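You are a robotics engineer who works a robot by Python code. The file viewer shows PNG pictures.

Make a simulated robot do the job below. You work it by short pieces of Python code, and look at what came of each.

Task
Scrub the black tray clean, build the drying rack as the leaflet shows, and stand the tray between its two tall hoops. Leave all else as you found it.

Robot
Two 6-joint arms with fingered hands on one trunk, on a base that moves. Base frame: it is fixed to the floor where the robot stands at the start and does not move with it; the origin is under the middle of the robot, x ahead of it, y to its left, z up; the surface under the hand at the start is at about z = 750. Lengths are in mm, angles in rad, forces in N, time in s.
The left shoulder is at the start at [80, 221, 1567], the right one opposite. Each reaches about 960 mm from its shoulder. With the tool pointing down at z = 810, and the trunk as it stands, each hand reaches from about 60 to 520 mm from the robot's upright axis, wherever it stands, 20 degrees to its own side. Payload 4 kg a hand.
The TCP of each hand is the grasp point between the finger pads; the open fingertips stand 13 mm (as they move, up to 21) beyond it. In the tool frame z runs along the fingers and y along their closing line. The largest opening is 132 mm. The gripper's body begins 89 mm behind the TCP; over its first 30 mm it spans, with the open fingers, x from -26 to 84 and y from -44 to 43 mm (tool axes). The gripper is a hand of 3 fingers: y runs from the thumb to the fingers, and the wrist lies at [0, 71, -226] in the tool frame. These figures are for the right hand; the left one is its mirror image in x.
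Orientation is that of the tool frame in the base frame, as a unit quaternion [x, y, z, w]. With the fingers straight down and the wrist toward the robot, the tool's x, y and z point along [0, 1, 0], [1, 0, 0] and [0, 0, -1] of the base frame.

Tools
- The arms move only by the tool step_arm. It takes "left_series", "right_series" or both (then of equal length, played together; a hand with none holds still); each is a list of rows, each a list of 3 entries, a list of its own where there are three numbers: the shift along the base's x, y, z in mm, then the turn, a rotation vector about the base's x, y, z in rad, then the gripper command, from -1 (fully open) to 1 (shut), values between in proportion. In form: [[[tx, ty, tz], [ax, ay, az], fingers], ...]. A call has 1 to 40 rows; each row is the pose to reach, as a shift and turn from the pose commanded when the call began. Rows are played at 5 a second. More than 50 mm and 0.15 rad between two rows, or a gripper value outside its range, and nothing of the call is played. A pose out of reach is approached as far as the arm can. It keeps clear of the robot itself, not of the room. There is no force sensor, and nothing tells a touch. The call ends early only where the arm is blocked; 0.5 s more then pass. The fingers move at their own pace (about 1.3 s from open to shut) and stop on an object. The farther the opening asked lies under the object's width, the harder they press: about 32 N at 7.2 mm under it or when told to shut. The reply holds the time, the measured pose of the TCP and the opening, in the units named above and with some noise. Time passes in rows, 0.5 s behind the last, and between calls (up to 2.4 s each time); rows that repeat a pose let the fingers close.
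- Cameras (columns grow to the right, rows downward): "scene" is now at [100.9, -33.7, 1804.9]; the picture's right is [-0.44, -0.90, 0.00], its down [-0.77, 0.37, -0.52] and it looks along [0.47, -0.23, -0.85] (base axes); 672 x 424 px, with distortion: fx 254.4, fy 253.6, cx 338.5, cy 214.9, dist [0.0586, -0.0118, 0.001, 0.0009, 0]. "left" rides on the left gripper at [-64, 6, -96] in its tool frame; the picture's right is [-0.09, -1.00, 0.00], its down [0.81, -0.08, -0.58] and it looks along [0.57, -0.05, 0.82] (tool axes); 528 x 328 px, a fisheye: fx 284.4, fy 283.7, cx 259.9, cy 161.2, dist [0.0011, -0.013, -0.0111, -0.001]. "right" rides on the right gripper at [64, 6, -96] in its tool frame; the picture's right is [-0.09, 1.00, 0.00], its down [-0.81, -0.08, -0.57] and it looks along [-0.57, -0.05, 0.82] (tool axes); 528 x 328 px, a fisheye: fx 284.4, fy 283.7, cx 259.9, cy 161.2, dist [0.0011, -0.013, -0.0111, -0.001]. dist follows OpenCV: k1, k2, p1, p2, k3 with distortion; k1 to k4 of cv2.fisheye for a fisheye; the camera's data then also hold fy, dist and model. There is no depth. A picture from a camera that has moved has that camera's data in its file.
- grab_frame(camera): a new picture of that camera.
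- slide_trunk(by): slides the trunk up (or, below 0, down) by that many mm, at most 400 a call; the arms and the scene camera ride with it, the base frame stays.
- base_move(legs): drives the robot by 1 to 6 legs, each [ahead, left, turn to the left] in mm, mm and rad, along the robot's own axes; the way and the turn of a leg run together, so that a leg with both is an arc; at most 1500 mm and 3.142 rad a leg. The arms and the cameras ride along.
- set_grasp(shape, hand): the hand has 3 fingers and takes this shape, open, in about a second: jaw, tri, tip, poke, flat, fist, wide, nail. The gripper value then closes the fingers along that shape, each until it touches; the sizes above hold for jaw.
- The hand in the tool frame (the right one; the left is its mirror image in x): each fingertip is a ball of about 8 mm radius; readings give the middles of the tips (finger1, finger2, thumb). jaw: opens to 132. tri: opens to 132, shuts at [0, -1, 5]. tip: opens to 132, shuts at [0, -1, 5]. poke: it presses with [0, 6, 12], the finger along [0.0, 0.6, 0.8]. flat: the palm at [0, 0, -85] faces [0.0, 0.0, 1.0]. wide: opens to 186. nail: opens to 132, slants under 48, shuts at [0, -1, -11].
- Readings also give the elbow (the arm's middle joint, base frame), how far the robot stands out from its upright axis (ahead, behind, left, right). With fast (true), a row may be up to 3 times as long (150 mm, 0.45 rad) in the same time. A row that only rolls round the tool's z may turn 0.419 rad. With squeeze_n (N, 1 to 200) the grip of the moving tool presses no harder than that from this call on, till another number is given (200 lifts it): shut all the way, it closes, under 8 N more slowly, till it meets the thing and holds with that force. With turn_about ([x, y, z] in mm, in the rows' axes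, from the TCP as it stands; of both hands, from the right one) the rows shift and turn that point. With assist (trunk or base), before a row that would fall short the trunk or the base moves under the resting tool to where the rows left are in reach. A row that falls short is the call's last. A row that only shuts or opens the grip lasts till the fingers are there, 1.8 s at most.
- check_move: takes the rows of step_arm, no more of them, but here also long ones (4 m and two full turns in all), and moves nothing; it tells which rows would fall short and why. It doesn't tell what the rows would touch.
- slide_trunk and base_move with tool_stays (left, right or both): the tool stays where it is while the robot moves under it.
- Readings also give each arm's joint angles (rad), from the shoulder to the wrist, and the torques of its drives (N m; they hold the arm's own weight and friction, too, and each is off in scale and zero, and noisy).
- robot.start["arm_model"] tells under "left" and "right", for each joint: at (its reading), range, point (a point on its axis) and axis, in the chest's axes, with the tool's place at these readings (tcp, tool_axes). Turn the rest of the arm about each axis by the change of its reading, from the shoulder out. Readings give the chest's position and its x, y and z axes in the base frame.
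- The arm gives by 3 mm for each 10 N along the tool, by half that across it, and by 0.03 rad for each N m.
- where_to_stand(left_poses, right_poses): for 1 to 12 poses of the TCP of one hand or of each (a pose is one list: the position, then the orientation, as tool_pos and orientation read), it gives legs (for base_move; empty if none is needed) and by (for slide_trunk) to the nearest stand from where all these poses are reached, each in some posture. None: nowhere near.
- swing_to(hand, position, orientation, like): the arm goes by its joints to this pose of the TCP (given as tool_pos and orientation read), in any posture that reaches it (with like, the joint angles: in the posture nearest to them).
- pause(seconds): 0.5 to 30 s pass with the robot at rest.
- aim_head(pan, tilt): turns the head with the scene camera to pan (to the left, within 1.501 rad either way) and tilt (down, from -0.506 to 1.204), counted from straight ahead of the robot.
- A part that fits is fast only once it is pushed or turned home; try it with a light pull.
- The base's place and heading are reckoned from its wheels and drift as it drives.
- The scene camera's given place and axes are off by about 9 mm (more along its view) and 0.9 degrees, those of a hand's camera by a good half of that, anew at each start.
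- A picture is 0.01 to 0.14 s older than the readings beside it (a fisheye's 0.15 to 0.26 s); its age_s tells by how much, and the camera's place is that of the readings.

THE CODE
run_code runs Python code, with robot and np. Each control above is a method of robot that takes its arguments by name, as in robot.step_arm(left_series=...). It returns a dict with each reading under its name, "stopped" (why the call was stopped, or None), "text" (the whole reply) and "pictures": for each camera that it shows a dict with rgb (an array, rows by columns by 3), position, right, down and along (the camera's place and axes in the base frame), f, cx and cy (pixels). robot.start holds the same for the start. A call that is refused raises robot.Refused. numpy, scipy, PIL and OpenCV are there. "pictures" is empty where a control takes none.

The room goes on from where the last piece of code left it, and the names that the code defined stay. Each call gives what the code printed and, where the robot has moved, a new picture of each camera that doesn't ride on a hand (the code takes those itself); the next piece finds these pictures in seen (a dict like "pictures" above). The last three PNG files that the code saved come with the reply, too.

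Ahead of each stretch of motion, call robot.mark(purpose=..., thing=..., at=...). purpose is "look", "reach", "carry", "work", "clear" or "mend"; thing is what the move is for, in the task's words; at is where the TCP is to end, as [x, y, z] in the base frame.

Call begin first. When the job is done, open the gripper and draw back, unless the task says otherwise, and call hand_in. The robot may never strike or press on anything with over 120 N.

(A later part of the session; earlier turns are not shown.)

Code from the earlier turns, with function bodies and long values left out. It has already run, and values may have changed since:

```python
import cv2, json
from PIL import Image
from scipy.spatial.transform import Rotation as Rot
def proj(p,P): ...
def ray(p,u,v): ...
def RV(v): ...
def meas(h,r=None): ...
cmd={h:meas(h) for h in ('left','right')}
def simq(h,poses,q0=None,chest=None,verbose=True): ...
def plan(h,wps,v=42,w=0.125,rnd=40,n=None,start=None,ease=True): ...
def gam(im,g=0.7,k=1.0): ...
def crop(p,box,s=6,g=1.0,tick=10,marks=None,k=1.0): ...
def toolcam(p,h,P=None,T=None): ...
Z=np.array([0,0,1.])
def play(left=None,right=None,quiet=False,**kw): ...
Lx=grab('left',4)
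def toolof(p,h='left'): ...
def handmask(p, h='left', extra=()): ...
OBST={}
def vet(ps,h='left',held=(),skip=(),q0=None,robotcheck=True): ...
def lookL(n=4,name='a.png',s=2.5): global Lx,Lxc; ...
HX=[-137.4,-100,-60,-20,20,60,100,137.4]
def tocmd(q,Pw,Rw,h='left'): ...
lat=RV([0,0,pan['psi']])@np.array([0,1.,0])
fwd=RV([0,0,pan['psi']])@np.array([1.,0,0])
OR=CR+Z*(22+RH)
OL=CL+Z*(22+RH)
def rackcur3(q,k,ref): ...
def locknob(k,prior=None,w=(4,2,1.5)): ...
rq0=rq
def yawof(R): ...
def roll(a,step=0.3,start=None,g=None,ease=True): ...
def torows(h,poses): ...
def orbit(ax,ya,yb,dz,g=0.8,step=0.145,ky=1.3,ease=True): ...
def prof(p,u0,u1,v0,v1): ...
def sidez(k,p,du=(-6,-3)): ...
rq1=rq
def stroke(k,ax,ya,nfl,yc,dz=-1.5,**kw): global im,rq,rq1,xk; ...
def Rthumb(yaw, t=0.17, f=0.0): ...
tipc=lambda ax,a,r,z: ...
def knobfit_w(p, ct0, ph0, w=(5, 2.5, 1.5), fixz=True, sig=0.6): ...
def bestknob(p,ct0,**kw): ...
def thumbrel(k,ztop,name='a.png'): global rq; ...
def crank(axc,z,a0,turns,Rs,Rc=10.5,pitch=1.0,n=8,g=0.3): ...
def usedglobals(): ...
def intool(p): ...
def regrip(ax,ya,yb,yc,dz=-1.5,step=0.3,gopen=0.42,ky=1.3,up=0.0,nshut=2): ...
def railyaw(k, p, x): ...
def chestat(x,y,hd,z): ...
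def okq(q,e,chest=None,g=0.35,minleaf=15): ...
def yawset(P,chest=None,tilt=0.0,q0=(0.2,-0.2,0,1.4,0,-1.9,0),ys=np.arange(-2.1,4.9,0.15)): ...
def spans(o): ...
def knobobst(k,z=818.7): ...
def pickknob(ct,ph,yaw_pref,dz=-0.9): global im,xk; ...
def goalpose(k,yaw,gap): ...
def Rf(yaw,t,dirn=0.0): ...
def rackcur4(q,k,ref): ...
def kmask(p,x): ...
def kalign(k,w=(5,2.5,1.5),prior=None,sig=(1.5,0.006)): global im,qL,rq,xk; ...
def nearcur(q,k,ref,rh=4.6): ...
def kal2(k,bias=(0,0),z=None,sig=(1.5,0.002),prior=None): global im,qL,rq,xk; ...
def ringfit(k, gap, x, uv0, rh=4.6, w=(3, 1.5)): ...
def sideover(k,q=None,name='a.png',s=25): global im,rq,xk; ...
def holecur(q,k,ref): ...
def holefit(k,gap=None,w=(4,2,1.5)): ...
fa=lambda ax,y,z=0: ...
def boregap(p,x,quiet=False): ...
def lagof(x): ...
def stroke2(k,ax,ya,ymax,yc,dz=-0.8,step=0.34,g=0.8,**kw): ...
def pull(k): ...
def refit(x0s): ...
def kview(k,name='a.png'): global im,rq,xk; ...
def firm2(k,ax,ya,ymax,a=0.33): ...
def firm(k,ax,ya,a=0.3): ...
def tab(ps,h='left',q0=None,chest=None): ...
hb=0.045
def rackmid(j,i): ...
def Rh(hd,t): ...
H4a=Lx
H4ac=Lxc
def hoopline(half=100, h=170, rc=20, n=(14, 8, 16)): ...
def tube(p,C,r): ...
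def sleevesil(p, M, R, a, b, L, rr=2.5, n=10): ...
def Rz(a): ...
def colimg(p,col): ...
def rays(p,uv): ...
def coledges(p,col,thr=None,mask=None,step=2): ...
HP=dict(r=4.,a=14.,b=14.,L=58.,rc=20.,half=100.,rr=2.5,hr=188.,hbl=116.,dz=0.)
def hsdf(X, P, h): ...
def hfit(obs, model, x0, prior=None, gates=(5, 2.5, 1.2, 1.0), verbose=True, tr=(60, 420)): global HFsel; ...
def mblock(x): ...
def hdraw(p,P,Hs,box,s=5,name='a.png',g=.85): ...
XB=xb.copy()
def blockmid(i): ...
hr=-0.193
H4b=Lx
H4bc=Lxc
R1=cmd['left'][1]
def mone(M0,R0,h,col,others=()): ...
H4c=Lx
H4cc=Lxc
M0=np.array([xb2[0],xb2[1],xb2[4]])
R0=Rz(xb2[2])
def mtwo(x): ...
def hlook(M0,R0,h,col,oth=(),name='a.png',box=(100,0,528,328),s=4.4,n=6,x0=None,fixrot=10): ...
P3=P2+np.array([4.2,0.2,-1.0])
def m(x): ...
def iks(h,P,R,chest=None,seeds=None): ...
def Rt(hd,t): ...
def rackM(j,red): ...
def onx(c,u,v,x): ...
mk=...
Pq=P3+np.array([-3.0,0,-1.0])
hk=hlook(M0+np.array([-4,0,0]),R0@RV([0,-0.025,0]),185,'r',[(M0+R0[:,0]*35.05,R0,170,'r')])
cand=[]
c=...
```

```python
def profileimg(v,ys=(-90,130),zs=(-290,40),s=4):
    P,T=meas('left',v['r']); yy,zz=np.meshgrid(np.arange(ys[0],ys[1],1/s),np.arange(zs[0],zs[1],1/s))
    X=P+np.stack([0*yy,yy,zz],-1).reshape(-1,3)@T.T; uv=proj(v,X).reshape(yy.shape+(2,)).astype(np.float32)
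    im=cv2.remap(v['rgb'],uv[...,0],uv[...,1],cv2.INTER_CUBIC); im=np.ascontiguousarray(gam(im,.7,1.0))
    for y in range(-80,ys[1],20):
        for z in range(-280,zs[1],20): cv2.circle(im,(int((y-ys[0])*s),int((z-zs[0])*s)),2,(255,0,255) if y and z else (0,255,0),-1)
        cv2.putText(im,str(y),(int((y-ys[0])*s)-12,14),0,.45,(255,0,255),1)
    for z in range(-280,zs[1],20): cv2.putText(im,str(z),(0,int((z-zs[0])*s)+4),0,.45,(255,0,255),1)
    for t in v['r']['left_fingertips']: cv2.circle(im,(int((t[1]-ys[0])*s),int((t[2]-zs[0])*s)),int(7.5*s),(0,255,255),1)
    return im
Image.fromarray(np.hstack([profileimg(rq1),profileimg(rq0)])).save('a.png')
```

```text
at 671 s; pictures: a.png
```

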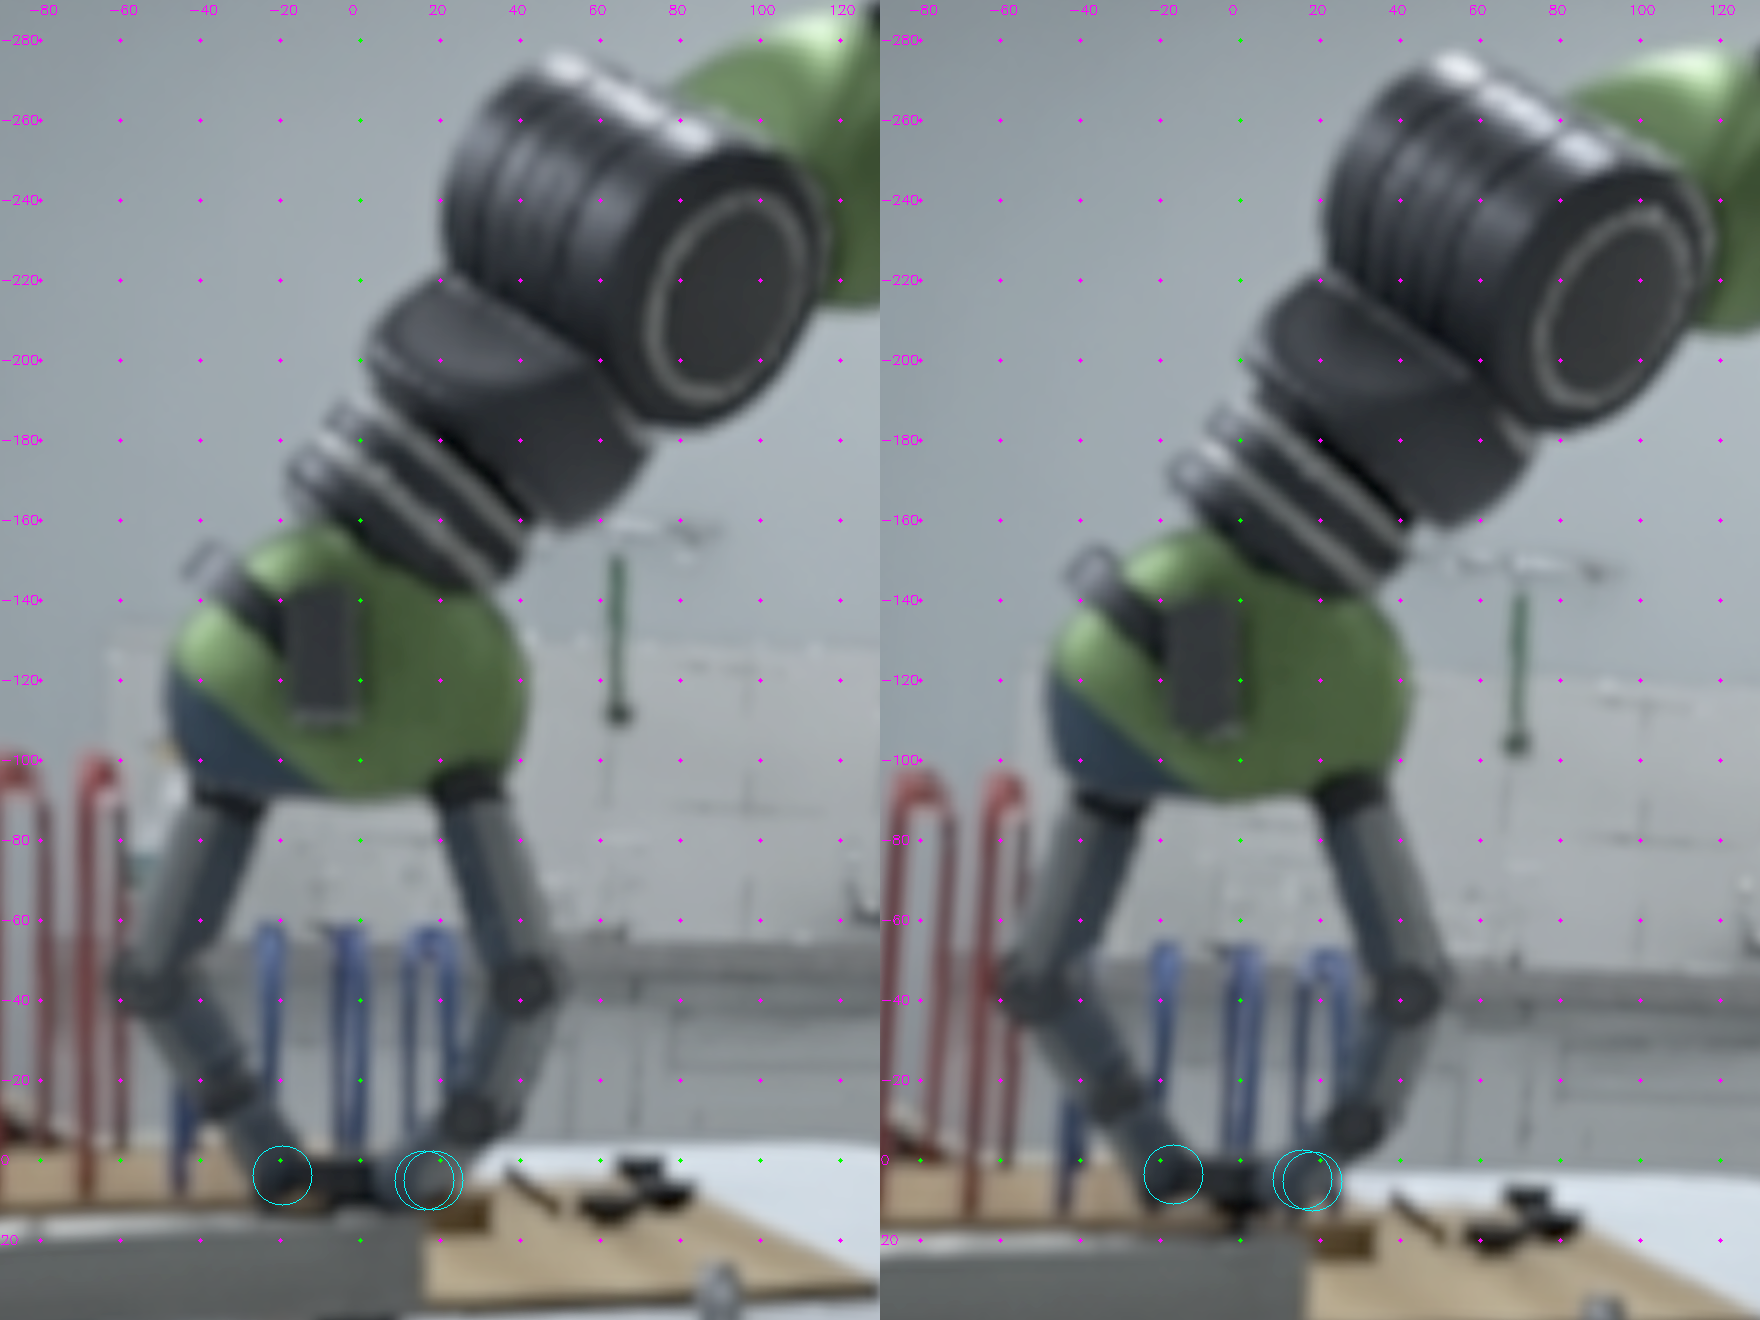

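```python
def handcaps(g,h='left'):
    y=8.3+33*(1-g); sx=-1 if h=='left' else 1; C=[]
    for x in (-12,12):
        ch=[([x,y,4.5],8),([x,y+14-0.15*max(y-15,0),-14],9),([x,32+0.55*y,-45],10.5),([x,28,-92],11)]
        C+=[(a[0],b[0],max(a[1],b[1]) if i else 8.5) for i,(a,b) in enumerate(zip(ch[:-1],ch[1:]))]
    ch=[([0,-y,4],8),([0,-(y+15-0.12*max(y-15,0)),-17],9.5),([0,-(43+0.44*y),-44],11),([0,-31,-92],11.5)]
    C+=[(a[0],b[0],max(a[1],b[1]) if i else 8.7) for i,(a,b) in enumerate(zip(ch[:-1],ch[1:]))]
    C+=[([0,-14,-120],[0,12,-120],33),([0,8,-155],[0,71,-226],37),([0,71,-226],[0,72,-227],53),([25*sx,6,-122],[66*sx,6,-106],21)]
    return C
def capdist(X,C):
    d=np.full(len(X),1e9)
    for a,b,r in C:
        a=np.array(a,float); b=np.array(b,float); t=np.clip((X-a)@(b-a)/((b-a)@(b-a)),0,1); d=np.minimum(d,np.linalg.norm(X-a-t[:,None]*(b-a),axis=1)-r)
    return d
def handdist(P,R,g,pts,h='left',held=()): return capdist((pts-P)@R,handcaps(g,h)+list(held)).min()
def hoopobst(M,hd,z0=778):
    # centre points of radius-4 balls that fill a hoop and its sleeve
    pts=[C for C in hoopline(100,M[2]-z0,26.8,(24,8,10)).values()]
    pts+=[np.c_[np.full(15,sx*2.1),np.linspace(-31,31,15),np.full(15,sz*4.)] for sx in(-1,1) for sz in(-1,1)]
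    return M+np.vstack(pts)@Rz(hd).T
XB[:2]=[780.9,638.3]; XB[4]=949.3; XB[5]=879.6; XB[2]=0.043
for i in range(6): OBST['hoop%d'%i]=hoopobst(blockmid(i),hb)
def heldhoop(Mt,Rt_,h):
    f=lambda v:Mt+Rt_@np.array(v,float)
    return [(f([0,-100,0]),f([0,100,0]),4),(f([0,-100,0]),f([0,-100,-h]),4),(f([0,100,0]),f([0,100,-h]),4),(f([0,-32,0]),f([0,32,0]),9)]
TG=1.47; CT=np.array([0,0.0,3.6])
Rg=Rh(0.041,TG); Mw=hk[0]+np.array([0,0.7,0]); Pg,Rgc=tocmd(Lxc,Mw-Rg@CT,Rg); print(Pg)
Pm,Rmc=tocmd(Lxc,Mw-Rh(0.041,1.2)@np.array([0,0,2.5]),Rh(0.041,1.2))
ps=plan('left',[(Pm,Rmc,0.55),(Pg,Rgc,0.58)],v=16,w=0.11,rnd=2); ok=vet(ps); print(ok,len(ps)); tab(ps)
# carry check
qg=simq('left',ps)[-1]
for j in (6,5):
    Rr=Rh(hr,TG); Pr=rackM(j,1)-Rr@CT
    pc=plan('left',[(Pg+Z*45,Rgc,1),(Pg+Z*60+np.array([12,-215,0]),Rgc,1),(Pr+Z*55+lat*110,Rr,1),(Pr+Z*30,Rr,1),(Pr,Rr,1)],start=(Pg,Rgc,1),rnd=50)
    tab(pc,q0=qg)
```

```text
[776.98 635.25 951.59]
left rows 7 worst err 0.0 max jump 0.11 end [ 1.74  0.1   0.    1.07  0.83 -1.2  -1.76] min [ 1.55  0.05  0.    1.07  0.27 -1.39 -1.76] max [ 1.74  0.1   0.    1.41  0.83 -1.2  -1.28]
  leaf 105 arms 305 {'hoop0': (30, 6), 'hoop1': (26, 6), 'hoop2': (9, 6), 'hoop3': (10, 6), 'hoop4': (3, 6), 'hoop5': (9, 0)} every row is in reach
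False 7
1 [782 636 951] 1.62 [ 1.55  0.06  1.41  0.27 -1.39 -1.28] 122
2 [780 636 952] 1.62 [ 1.6   0.05  1.38  0.37 -1.34 -1.36] 118
3 [779 636 952] 1.62 [ 1.64  0.05  1.33  0.48 -1.29 -1.44] 112
4 [778 635 952] 1.62 [ 1.67  0.06  1.27  0.59 -1.26 -1.54] 108
5 [777 635 952] 1.62 [ 1.71  0.07  1.19  0.7  -1.23 -1.64] 106
6 [777 635 952] 1.63 [ 1.73  0.09  1.11  0.79 -1.21 -1.72] 105
7 [777 635 952] 1.63 [ 1.74  0.1   1.07  0.83 -1.2  -1.76] 105
left rows 7 worst err 0.0 max jump 0.11 end [ 1.74  0.1   0.    1.07  0.83 -1.2  -1.76] min [ 1.55  0.05  0.    1.07  0.27 -1.39 -1.76] max [ 1.74  0.1   0.    1.41  0.83 -1.2  -1.28]
1 [777 635 974] 1.63 [ 1.74  0.07  1.19  0.81 -1.26 -1.7 ] 105
2 [779 606 998] 1.63 [ 1.72 -0.04  1.38  0.79 -1.31 -1.62] 89
3 [ 781  565 1002] 1.63 [ 1.7  -0.15  1.51  0.79 -1.3  -1.6 ] 76
4 [ 783  524 1004] 1.63 [ 1.67 -0.26  1.61  0.79 -1.28 -1.58] 78
5 [ 786  482 1007] 1.63 [ 1.63 -0.36  1.7   0.8  -1.24 -1.56] 85
6 [ 790  442 1010] 1.63 [ 1.57 -0.46  1.77  0.8  -1.18 -1.54] 82
7 [ 804  403 1013] 1.61 [ 1.43 -0.53  1.82  0.81 -1.08 -1.47] 81
8 [ 826  368 1016] 1.57 [ 1.22 -0.56  1.85  0.78 -0.95 -1.33] 79
9 [ 850  335 1019] 1.53 [ 0.98 -0.57  1.86  0.72 -0.82 -1.14] 85
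10 [ 875  301 1022] 1.49 [ 0.74 -0.56  1.86  0.61 -0.71 -0.91] 91
11 [ 899  268 1024] 1.46 [ 0.53 -0.53  1.85  0.45 -0.64 -0.66] 97
12 [ 923  234 1027] 1.42 [ 0.36 -0.48  1.84  0.3  -0.62 -0.43] 99
13 [ 938  196 1026] 1.39 [ 0.19 -0.44  1.81  0.13 -0.6  -0.19] 100
14 [ 938  156 1020] 1.38 [ 0.   -0.42  1.77 -0.09 -0.59  0.12] 96
15 [ 930  116 1009] 1.38 [-0.18 -0.39  1.73 -0.32 -0.6   0.44] 89
16 [926  93 990] 1.38 [-0.29 -0.36  1.64 -0.45 -0.59  0.64] 77
17 [926  93 975] 1.38 [-0.29 -0.34  1.58 -0.48 -0.56  0.68] 70
1 [777 635 973] 1.63 [ 1.74  0.07  1.19  0.81 -1.25 -1.7 ] 105
2 [778 608 997] 1.63 [ 1.73 -0.03  1.38  0.79 -1.31 -1.62] 90
3 [ 781  569 1001] 1.63 [ 1.7  -0.14  1.5   0.79 -1.3  -1.6 ] 77
4 [ 783  529 1004] 1.63 [ 1.68 -0.24  1.6   0.79 -1.28 -1.58] 77
5 [ 785  490 1007] 1.63 [ 1.64 -0.34  1.69  0.8  -1.25 -1.57] 84
6 [ 788  450 1010] 1.63 [ 1.59 -0.44  1.76  0.8  -1.2  -1.55] 84
7 [ 798  412 1012] 1.61 [ 1.48 -0.52  1.81  0.81 -1.12 -1.5 ] 80
8 [ 814  376 1015] 1.58 [ 1.31 -0.57  1.85  0.8  -1.01 -1.41] 76
9 [ 833  341 1018] 1.54 [ 1.09 -0.59  1.87  0.77 -0.88 -1.26] 76
10 [ 853  307 1022] 1.5 [ 0.85 -0.6   1.88  0.68 -0.75 -1.05] 84
11 [ 872  272 1025] 1.45 [ 0.61 -0.59  1.88  0.54 -0.65 -0.8 ] 93
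12 [ 890  237 1027] 1.41 [ 0.4  -0.56  1.88  0.37 -0.6  -0.52] 97
13 [ 900  199 1025] 1.39 [ 0.19 -0.53  1.86  0.15 -0.56 -0.2 ] 97
14 [ 898  160 1019] 1.38 [-0.03 -0.52  1.83 -0.14 -0.55  0.19] 91
15 [ 891  122 1009] 1.38 [-0.25 -0.49  1.78 -0.41 -0.59  0.58] 83
16 [886 101 989] 1.38 [-0.36 -0.45  1.7  -0.55 -0.6   0.78] 68
17 [886 101 975] 1.38 [-0.36 -0.43  1.64 -0.58 -0.57  0.82] 59
at 671 s; pictures: scene
```

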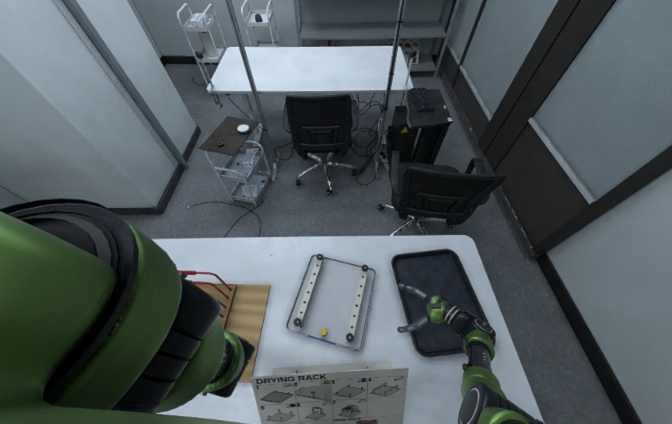

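```python
TG=1.5
Rg=Rh(0.041,TG); Pg,Rgc=tocmd(Lxc,Mw-Rg@CT,Rg)
ps=plan('left',[(Pm,Rmc,0.54),(Pg,Rgc,0.54)],v=16,w=0.11,rnd=2); ok=vet(ps,skip=('hoop4',))
robot.mark(purpose='reach',thing='first red hoop',at=list(np.round(Pg)))
if ok: play(left=ps)
hk=hlook(hk[0],R0,185,'r',[(blockmid(5),R0,170,'r')])
```

```text
left rows 7 worst err 0.0 max jump 0.12 end [ 1.74  0.11  0.    1.04  0.87 -1.2  -1.8 ] min [ 1.55  0.05  0.    1.04  0.28 -1.39 -1.8 ] max [ 1.74  0.11  0.    1.41  0.87 -1.2  -1.28]
  leaf 105 arms 305 {'hoop0': (26, 6), 'hoop1': (25, 6), 'hoop2': (8, 6), 'hoop3': (7, 6), 'hoop5': (9, 0)} every row is in reach
left t 672.9 pos [774.9 636.  951.5] err [-2.07  0.75  0.01] rot [0.001, -0.003, 0.006] gap 29.6 q [ 1.75  0.11  0.    1.04  0.87 -1.2  -1.8 ] tq [ 0.23  7.99  0.6   4.34  0.93 -0.24 -0.06]
cam-cmd [-0.78  0.79 -0.07] [[-12.2, 23.2, 5.2], [12.1, 23.4, 4.4], [-0.7, -23.9, 3.8]] 29.6
hfit [3.824, 1.376, -1.379, 0.009, -0.009, 0.021, 0.436, -0.122, -0.749] n [521] of [559] rms 0.46
sleeve [783.87 638.18 948.57] in tool [ 1.8  -2.3   7.94] lean [0.0089, -0.0089, 0.0] heading 0.0639
at 673 s; pictures: scene, a.png
```

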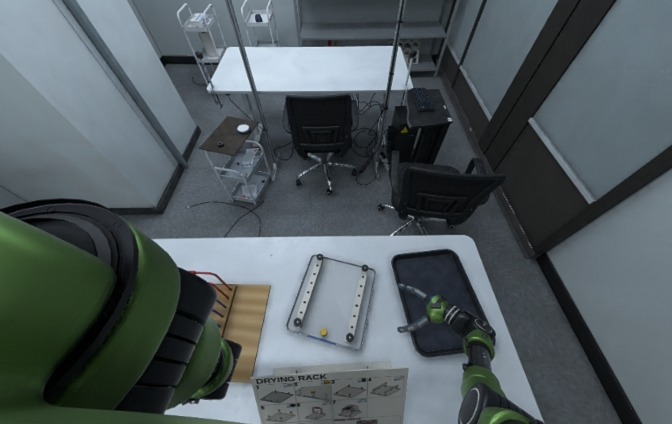

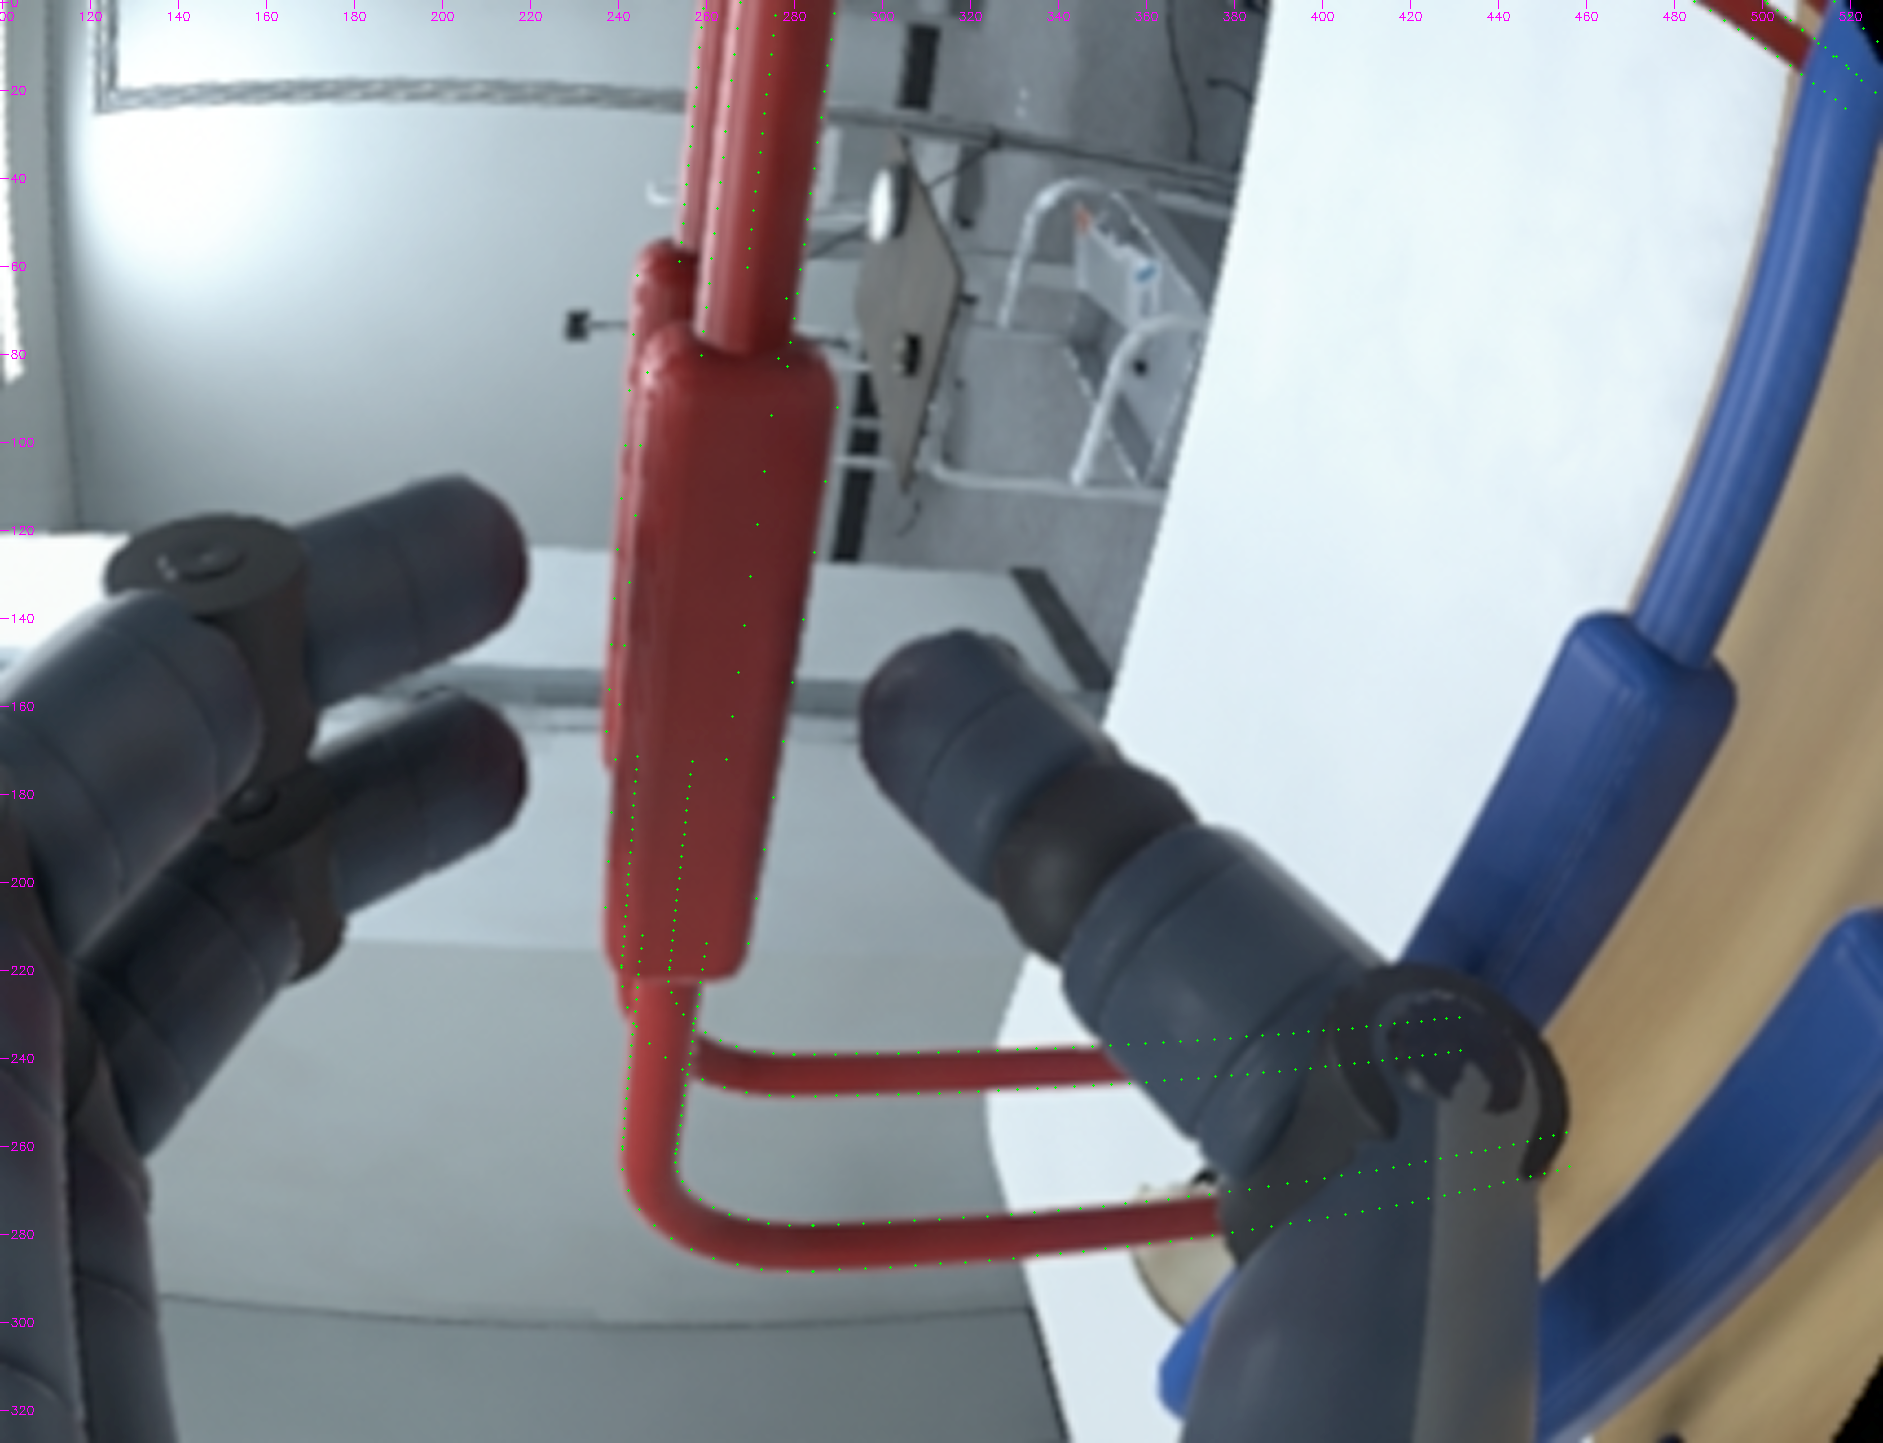

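```python
H4d=Lx; H4dc=Lxc
views=[(H4a,H4ac),(H4b,H4bc),(H4c,H4cc),(H4d,H4dc)]; obs=[]
for i,(raw,c) in enumerate(views):
    hm=handmask(raw)
    for col in 'rb': obs.append((c,coledges(c,col,mask=hm,step=3),col+str(i)))
def leaned(M,R,a,piv=772): # hoop leaning in its holes
    F=np.r_[M[:2],piv]; Rn=R@RV([0,a,0]); return F+Rn@np.array([0,0,M[2]-piv]),Rn
def mall(x):
    P=dict(HP,r=x[6],a=x[7],b=x[8],L=x[9],rc=x[10],rr=x[11]); R=Rz(x[2]); Hs=[]
    for v,(raw,c) in enumerate(views):
        d=x[12+7*v:19+7*v]; Rv=RV(d[3:6]); o=c['position']
        for i in range(6):
            zt=x[4] if i>=4 else x[5]; M=np.array([x[0],x[1],zt])+R[:,0]*x[3]*(i-4); Ri=R
            if i==4: M,Ri=leaned(M,R,d[6])
            Hs.append((o+Rv@(M-o)+d[:3],Rv@Ri,zt-779,('r' if i>=4 else 'b')+str(v)))
    return P,Hs
x0=np.r_[780.9,638.3,.043,35.05,949.3,879.6,3.6,12.2,15.6,69.1,26.8,4,np.zeros(28)]; x0[12+14+6]=0.02
pr=lambda x:np.r_[np.concatenate([np.r_[x[12+7*v:15+7*v]/1.0,x[15+7*v:18+7*v]/0.004,x[18+7*v]/(0.001 if v<2 else 0.05)] for v in range(4)])]
xa=hfit(obs,mall,x0,prior=pr,gates=(3,1.5,1.0),verbose=False)
print(np.round(xa[:12],3)); print(np.round(xa[12:].reshape(4,7),4).tolist())
P,Hs=mall(xa)
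for v,(raw,c) in enumerate(views):
    Pt,Tt=toolof(c); M,R=Hs[6*v+4][:2]; print(v,'sleeve in tool',(M-Pt)@Tt,'bar',np.round(R[:,1]@Tt,3).tolist(),'up',np.round(R[:,2]@Tt,3).tolist())
```

```text
[782.15 638.56   0.04  35.02 950.81 881.14   3.65  12.18  15.37  68.95  25.68   3.73]
[[0.6237, 0.3646, -0.7162, 0.0006, 0.0082, 0.0014, -0.0], [0.1626, -0.2497, -1.5412, 0.0002, 0.0076, -0.0008, -0.0001], [-0.1077, 0.4505, -1.2409, -0.0016, 0.0064, -0.0001, 0.0222], [-0.8675, -1.1091, -1.9151, 0.0047, 0.0039, -0.0002, 0.005]]
0 sleeve in tool [-4.76 -6.34 48.14] bar [1.0, -0.004, 0.002] up [0.004, 0.689, -0.725]
1 sleeve in tool [0.14 1.58 5.98] bar [1.0, 0.002, 0.001] up [-0.001, 0.807, -0.59]
2 sleeve in tool [-0.04 -0.15  8.76] bar [1.0, -0.0, 0.003] up [0.002, 0.821, -0.571]
3 sleeve in tool [ 1.22 -2.12  6.19] bar [1.0, 0.005, -0.0] up [-0.005, 0.998, -0.062]
at 673 s; pictures: none, as the robot has not moved
```

```python
HP.update(r=3.65,a=12.18,b=15.4,L=68.95,rc=25.7,rr=3.73)
R1=cmd['left'][1]; P4=cmd['left'][0]+np.array([3.0,1.0,-1.2])
robot.mark(purpose='reach',thing='first red hoop',at=list(np.round(P4)))
play(left=[(P4,R1,0.58),(P4,R1,0.58),(P4,R1,1.0)],squeeze_n=12)
def hlook2(M0,R0,h,col,oth=(),name='a.png',box=(100,0,528,328),s=4.4,n=6,wr=(60,20,150),look=True):
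    if look: lookL(n,None)
    p=Lxc; hm=handmask(Lx); obs=[(p,coledges(p,c,mask=hm),c) for c in set([col]+[o[3] for o in oth])]
    def m(x): return HP,[(M0+x[:3],R0@RV(x[3:6]),h,col)]+[(o[0]+x[6:9],)+tuple(o[1:]) for o in oth]
    x=hfit(obs,m,np.zeros(9),prior=lambda x:list(x[:3]*.1)+list(x[3:6]*np.array(wr))+list(x[6:]*.1),gates=(6,4,2,1.2,1.0))
    Pt,Tt=toolof(p); M=M0+x[:3]; R=R0@RV(x[3:6]); hd=np.arctan2(R[1,0],R[0,0]); print('sleeve',M,'in tool',(M-Pt)@Tt,'roll,lean',np.round(Rot.from_matrix(Rz(hd).T@R).as_rotvec()[:2],4).tolist(),'heading',round(hd,4))
    if name: hdraw(p,*m(x),box,s,name)
    return M,R,(M-Pt)@Tt,Tt.T@R
Rk=Rz(0.040)
hk=hlook2(np.array([782.,637.8,949]),Rk,185,'r',[(blockmid(5),Rk,170,'r'),(blockmid(3),Rk,100,'b')],wr=(300,20,1000))
```

```text
left t 675.0 pos [778.  638.5 950.6] err [-1.97  2.25  0.31] rot [0.002, 0.0, 0.005] gap 12.3 q [ 1.75  0.12  0.    1.02  0.88 -1.19 -1.8 ] tq [ 0.01  8.34  0.59  4.45  0.94 -0.15 -0.07]
cam-cmd [-0.34  3.04 -0.92] [[-11.1, 13.3, 5.4], [11.9, 13.1, 5.1], [0.0, -15.0, 4.1]] 12.3
hfit [-0.063, 0.989, -1.26, 0.004, 0.016, 0.002, 0.757, 1.793, -2.184] n [460, 206] of [487, 294] rms 0.61
sleeve [781.94 638.79 947.74] in tool [-0.6  -1.46  2.39] roll,lean [0.0038, 0.0165] heading 0.0417
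at 675 s; pictures: scene, a.png
```

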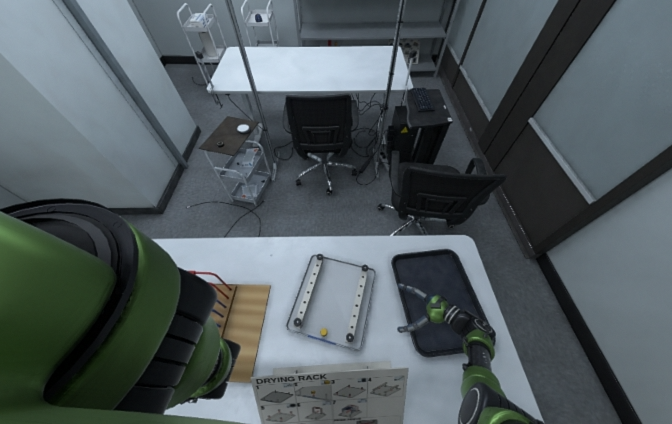

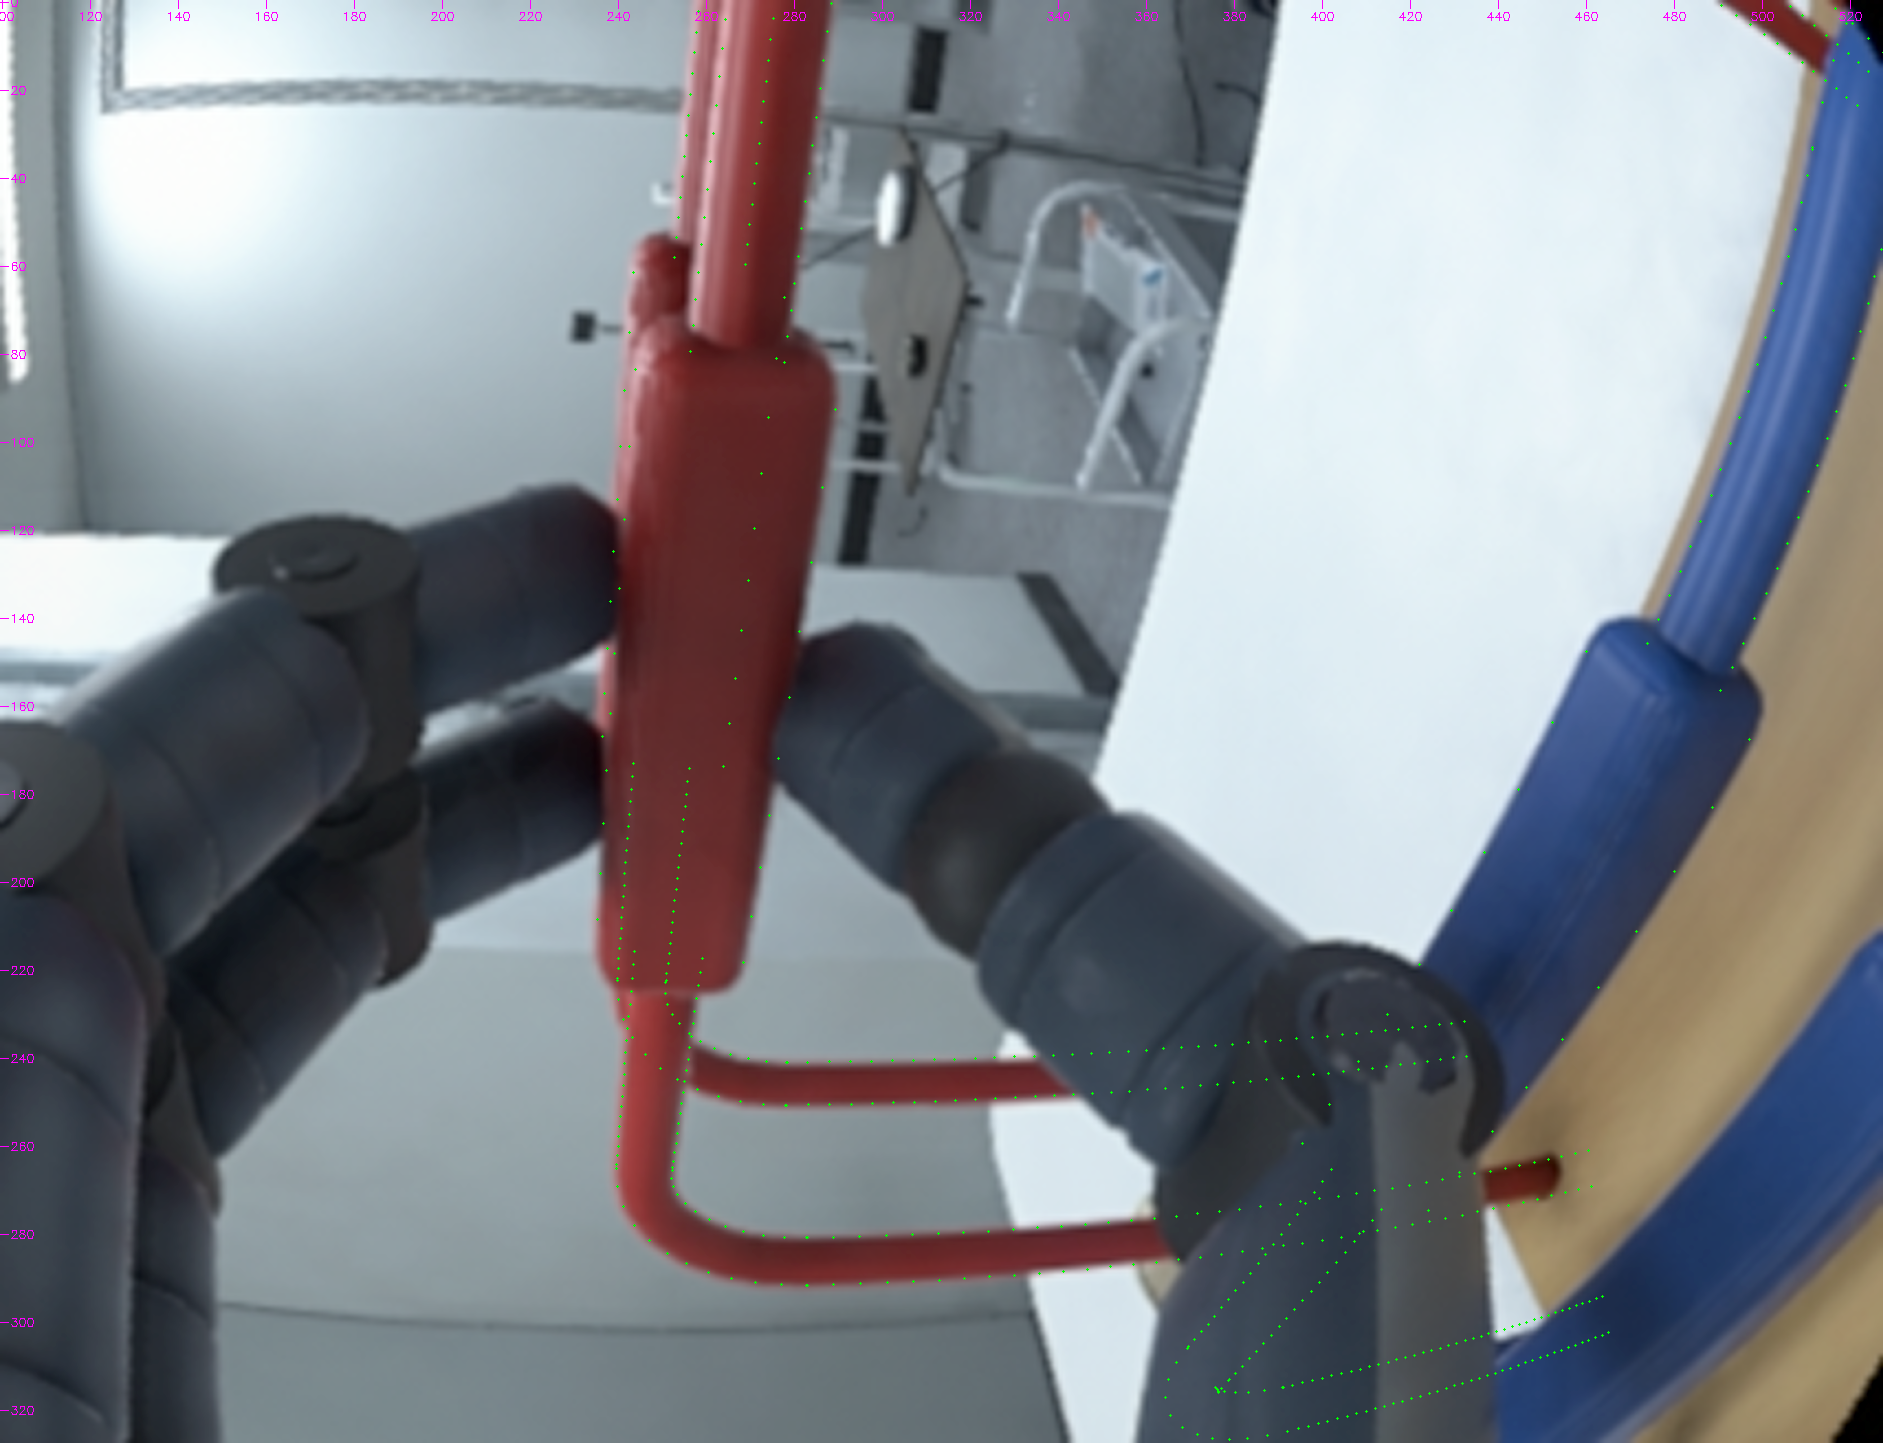

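```python
robot.mark(purpose='carry',thing='first red hoop',at=list(np.round(P4+Z*40)))
play(left=[(P4+Z*d,R1,1.0) for d in (3,8,14,21,30,40)])
hk2=hlook2(hk[0]+Z*40,hk[1],185,'r',[(blockmid(5),Rk,170,'r')],wr=(60,20,600))
```

```text
left t 676.9 pos [776.4 637.8 989.4] err [-3.57  1.55 -0.89] rot [0.001, 0.001, 0.006] gap 12.5 q [ 1.75  0.06  0.    1.23  0.84 -1.28 -1.68] tq [-0.02  7.59  0.49  4.95  1.13 -0.13 -0.06]
cam-cmd [-1.52  2.58 -1.22] [[-11.1, 13.3, 5.4], [11.9, 13.1, 5.1], [0.5, -14.2, 2.6]] 12.5
hfit [-0.405, -0.058, -0.449, 0.002, 0.041, 0.011, -0.644, 1.217, -1.177] n [549] of [569] rms 0.53
sleeve [781.53 638.73 987.29] in tool [-0.23 -1.55  3.19] roll,lean [0.006, 0.0577] heading 0.0533
at 677 s; pictures: scene, a.png
```

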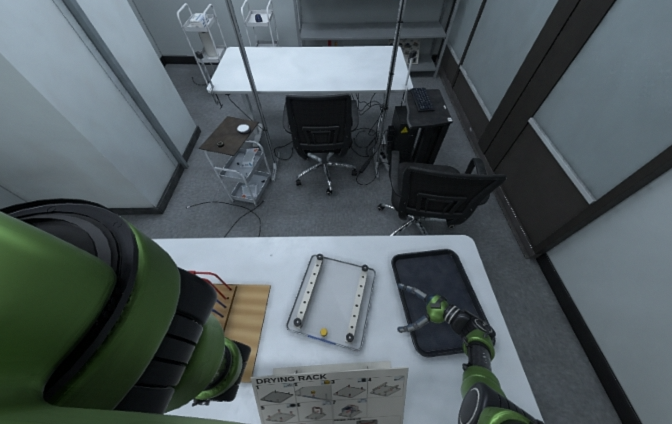

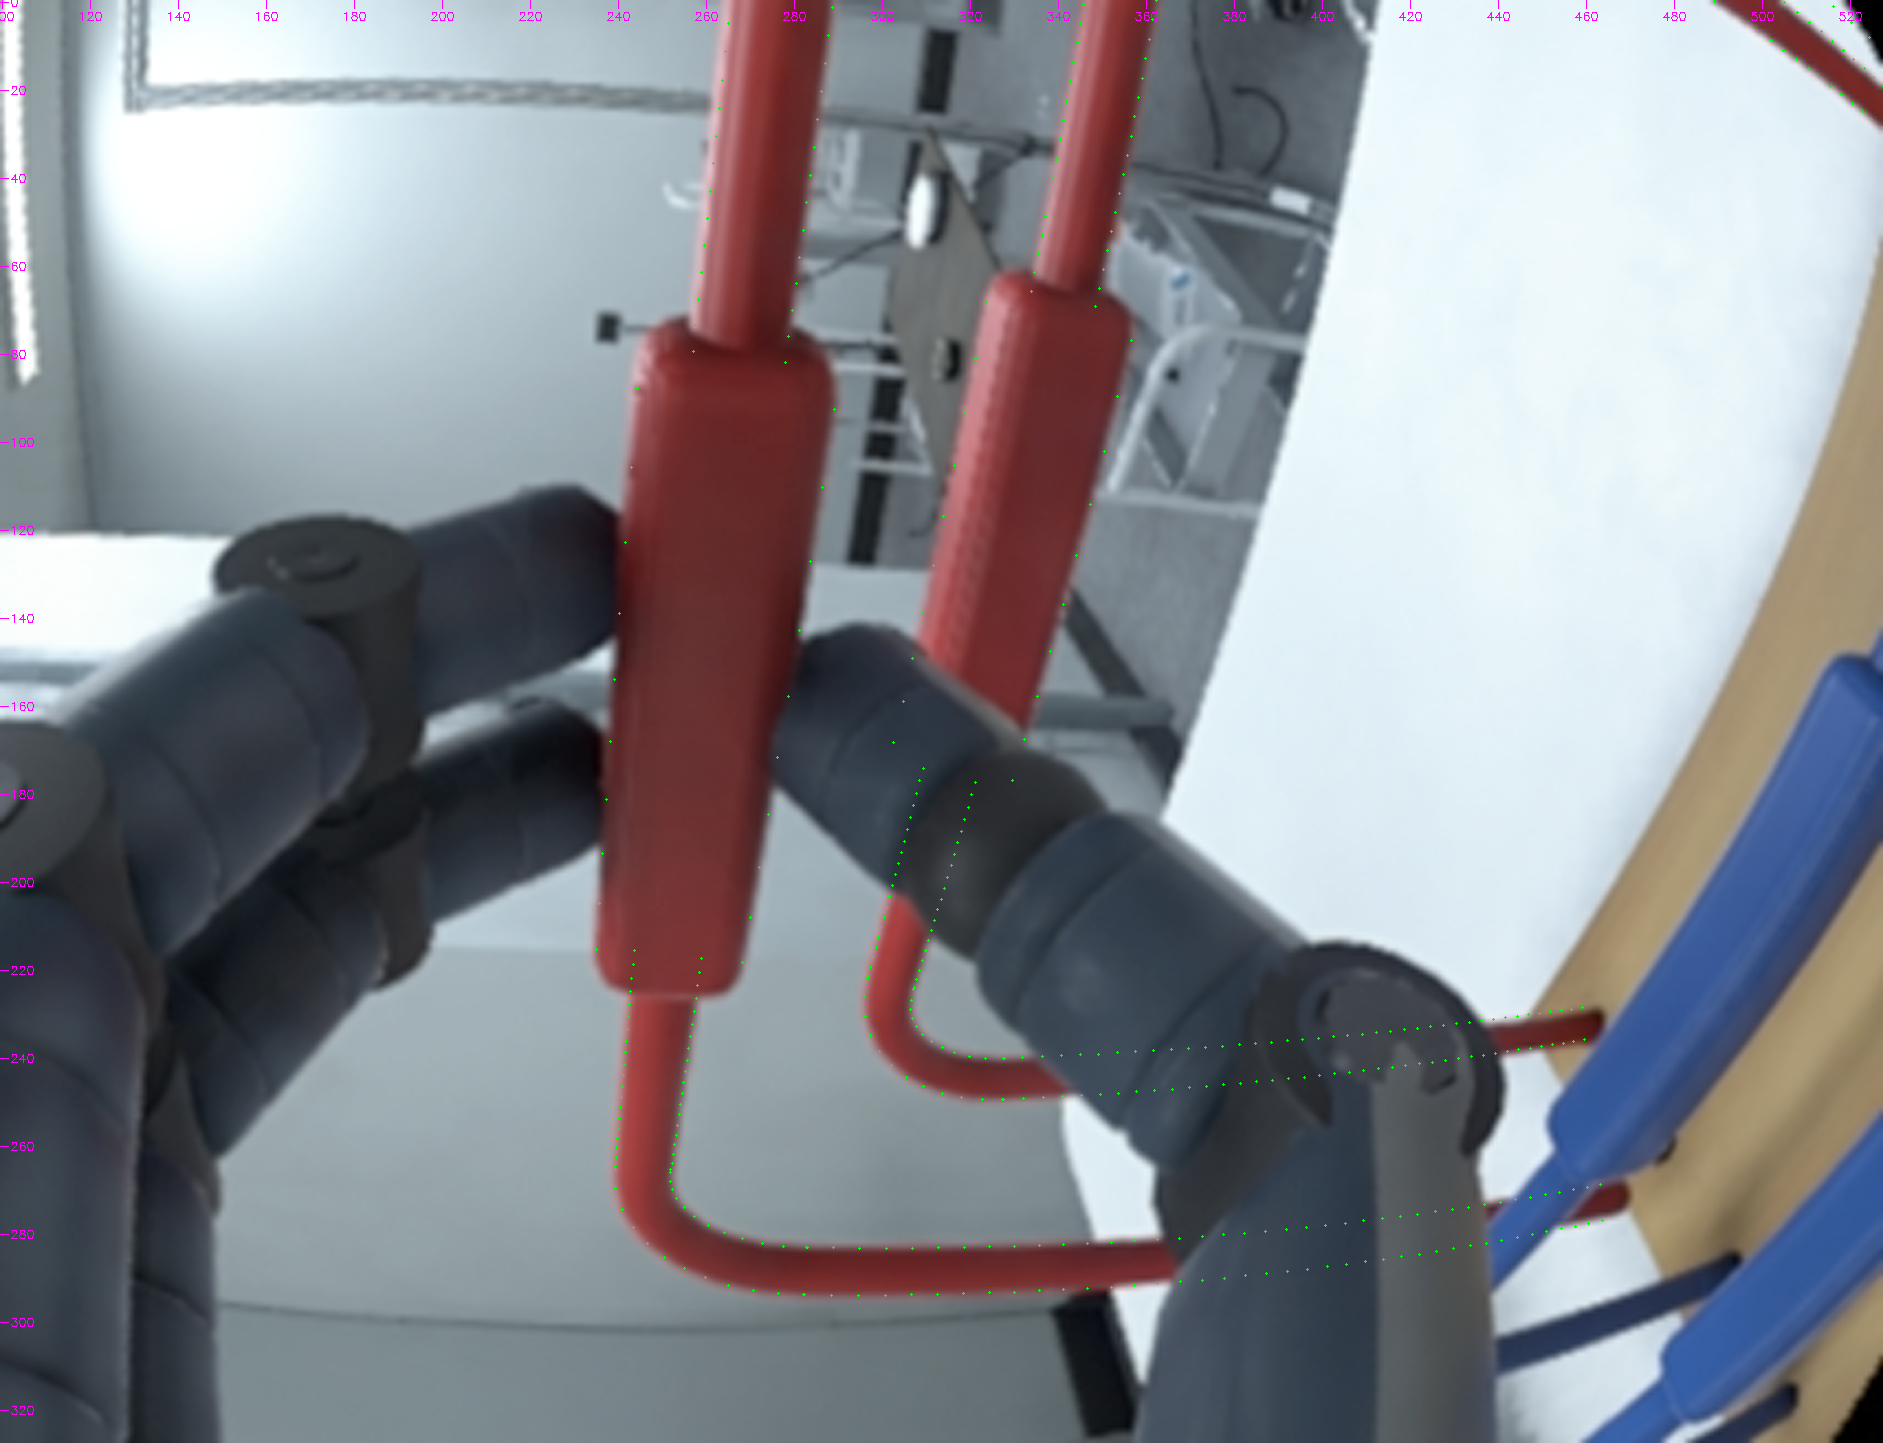

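```python
HR,HBL=190.,120.
Mt=hk2[2].copy(); Pt,Tt=toolof(Lxc); Rt_=Tt.T@Rz(0.043)@RV([0.003,0.057,0]); print(Mt,np.round(Rt_,3).tolist())
def holeM(j): return 0.5*(OL+OR)+fwd*HX[j]
print(OL,OR,holeM(6),np.linalg.norm(OL-OR))
def hooppose(j,h,gapz,Mt,Rt_,lean=0.0):
    Rw=Rz(hr)@RV([0,lean,0]); Mw=holeM(j)+Z*gapz+Rw[:,2]*h; T=Rw@Rt_.T; return Mw-T@Mt,T
Pr,Rr=hooppose(6,HR,18,Mt,Rt_); Pr=Pr+np.array([-1,-2,1.5]); print(Pr,Rot.from_matrix(Rr@Rh(hr,np.pi/2).T).as_rotvec())
Pc,Rc_=cmd['left']; lb=Rz(hb)[:,1]; Rlev=Rz(hb-hr)@Rr
OBST.pop('hoop4',None)
ps=plan('left',[(Pc+Z*22-lb*45,Rlev,1.0),(Pc+Z*38-lb*235+np.array([3,0,0]),Rlev,1.0),(Pr+Z*22+lat*120,Rr,1.0),(Pr+Z*12+lat*15,Rr,1.0),(Pr,Rr,1.0)],rnd=50,v=38)
ok=vet(ps,held=heldhoop(Mt,Rt_,HR)); print(ok,len(ps)); tab(ps)
```

```text
[-0.23 -1.55  3.19] [[-0.0, 1.0, -0.005], [0.016, 0.005, 1.0], [1.0, -0.0, -0.016]]
[850.2  209.72 803.71] [811.85  13.67 803.71] [929.17  92.5  803.71] 199.76230203297254
[ 925.1    91.34 1014.8 ] [-0.    0.02  0.  ]
left rows 18 worst err 0.0 max jump 0.36 end [-0.3  -0.38  0.    1.68 -0.56 -0.55  0.74] min [-0.3  -0.59  0.    1.31 -0.56 -1.3  -1.67] max [ 1.73  0.    0.    1.85  0.91 -0.48  0.74]
  leaf 67 arms 181 {'hoop3': (25, 0), 'hoop5': (21, 3), 'postBL': (20, 17), 'postBR': (20, 17), 'railL': (15, 17), 'railR': (15, 17)} left hand would fall short: row 10, 11, 12, 13, 14, 15, 16, 17, 18 (row 10: the arm would meet the robot's body; short by 35.0 mm and 0.035 rad; another posture of the arm reaches the last pose; with assist the robot looks for a p
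False 18
1 [781 618 999] 1.68 [ 1.73  0.    1.31  0.86 -1.29 -1.67] 94
2 [ 782  585 1011] 1.84 [ 1.72 -0.09  1.43  0.88 -1.3  -1.65] 79
3 [ 785  549 1016] 1.94 [ 1.71 -0.19  1.53  0.89 -1.29 -1.63] 74
4 [ 787  513 1019] 1.94 [ 1.68 -0.28  1.62  0.89 -1.27 -1.62] 78
5 [ 789  477 1022] 1.94 [ 1.64 -0.37  1.7   0.89 -1.23 -1.61] 81
6 [ 791  442 1025] 1.94 [ 1.59 -0.46  1.76  0.9  -1.18 -1.59] 78
7 [ 800  407 1027] 1.93 [ 1.49 -0.53  1.81  0.91 -1.1  -1.56] 77
8 [ 816  375 1029] 1.91 [ 1.32 -0.58  1.84  0.91 -0.98 -1.47] 67
9 [ 838  346 1031] 1.88 [ 1.1  -0.59  1.84  0.89 -0.84 -1.34] 70
10 [ 861  318 1032] 1.84 [ 0.88 -0.58  1.85  0.82 -0.71 -1.16] 79
11 [ 883  290 1033] 1.81 [ 0.68 -0.56  1.84  0.7  -0.61 -0.95] 86
12 [ 906  262 1034] 1.77 [ 0.51 -0.52  1.82  0.56 -0.55 -0.74] 91
13 [ 927  233 1035] 1.74 [ 0.36 -0.48  1.8   0.41 -0.52 -0.53] 93
14 [ 940  200 1035] 1.71 [ 0.21 -0.45  1.78  0.22 -0.5  -0.28] 93
15 [ 939  164 1032] 1.71 [ 0.04 -0.43  1.77 -0.04 -0.48  0.05] 92
16 [ 932  129 1029] 1.71 [-0.13 -0.42  1.74 -0.31 -0.5   0.41] 89
17 [ 927  101 1022] 1.71 [-0.26 -0.39  1.71 -0.49 -0.54  0.66] 84
18 [ 925   91 1015] 1.71 [-0.3  -0.38  1.68 -0.56 -0.55  0.74] 80
at 677 s; pictures: scene
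```

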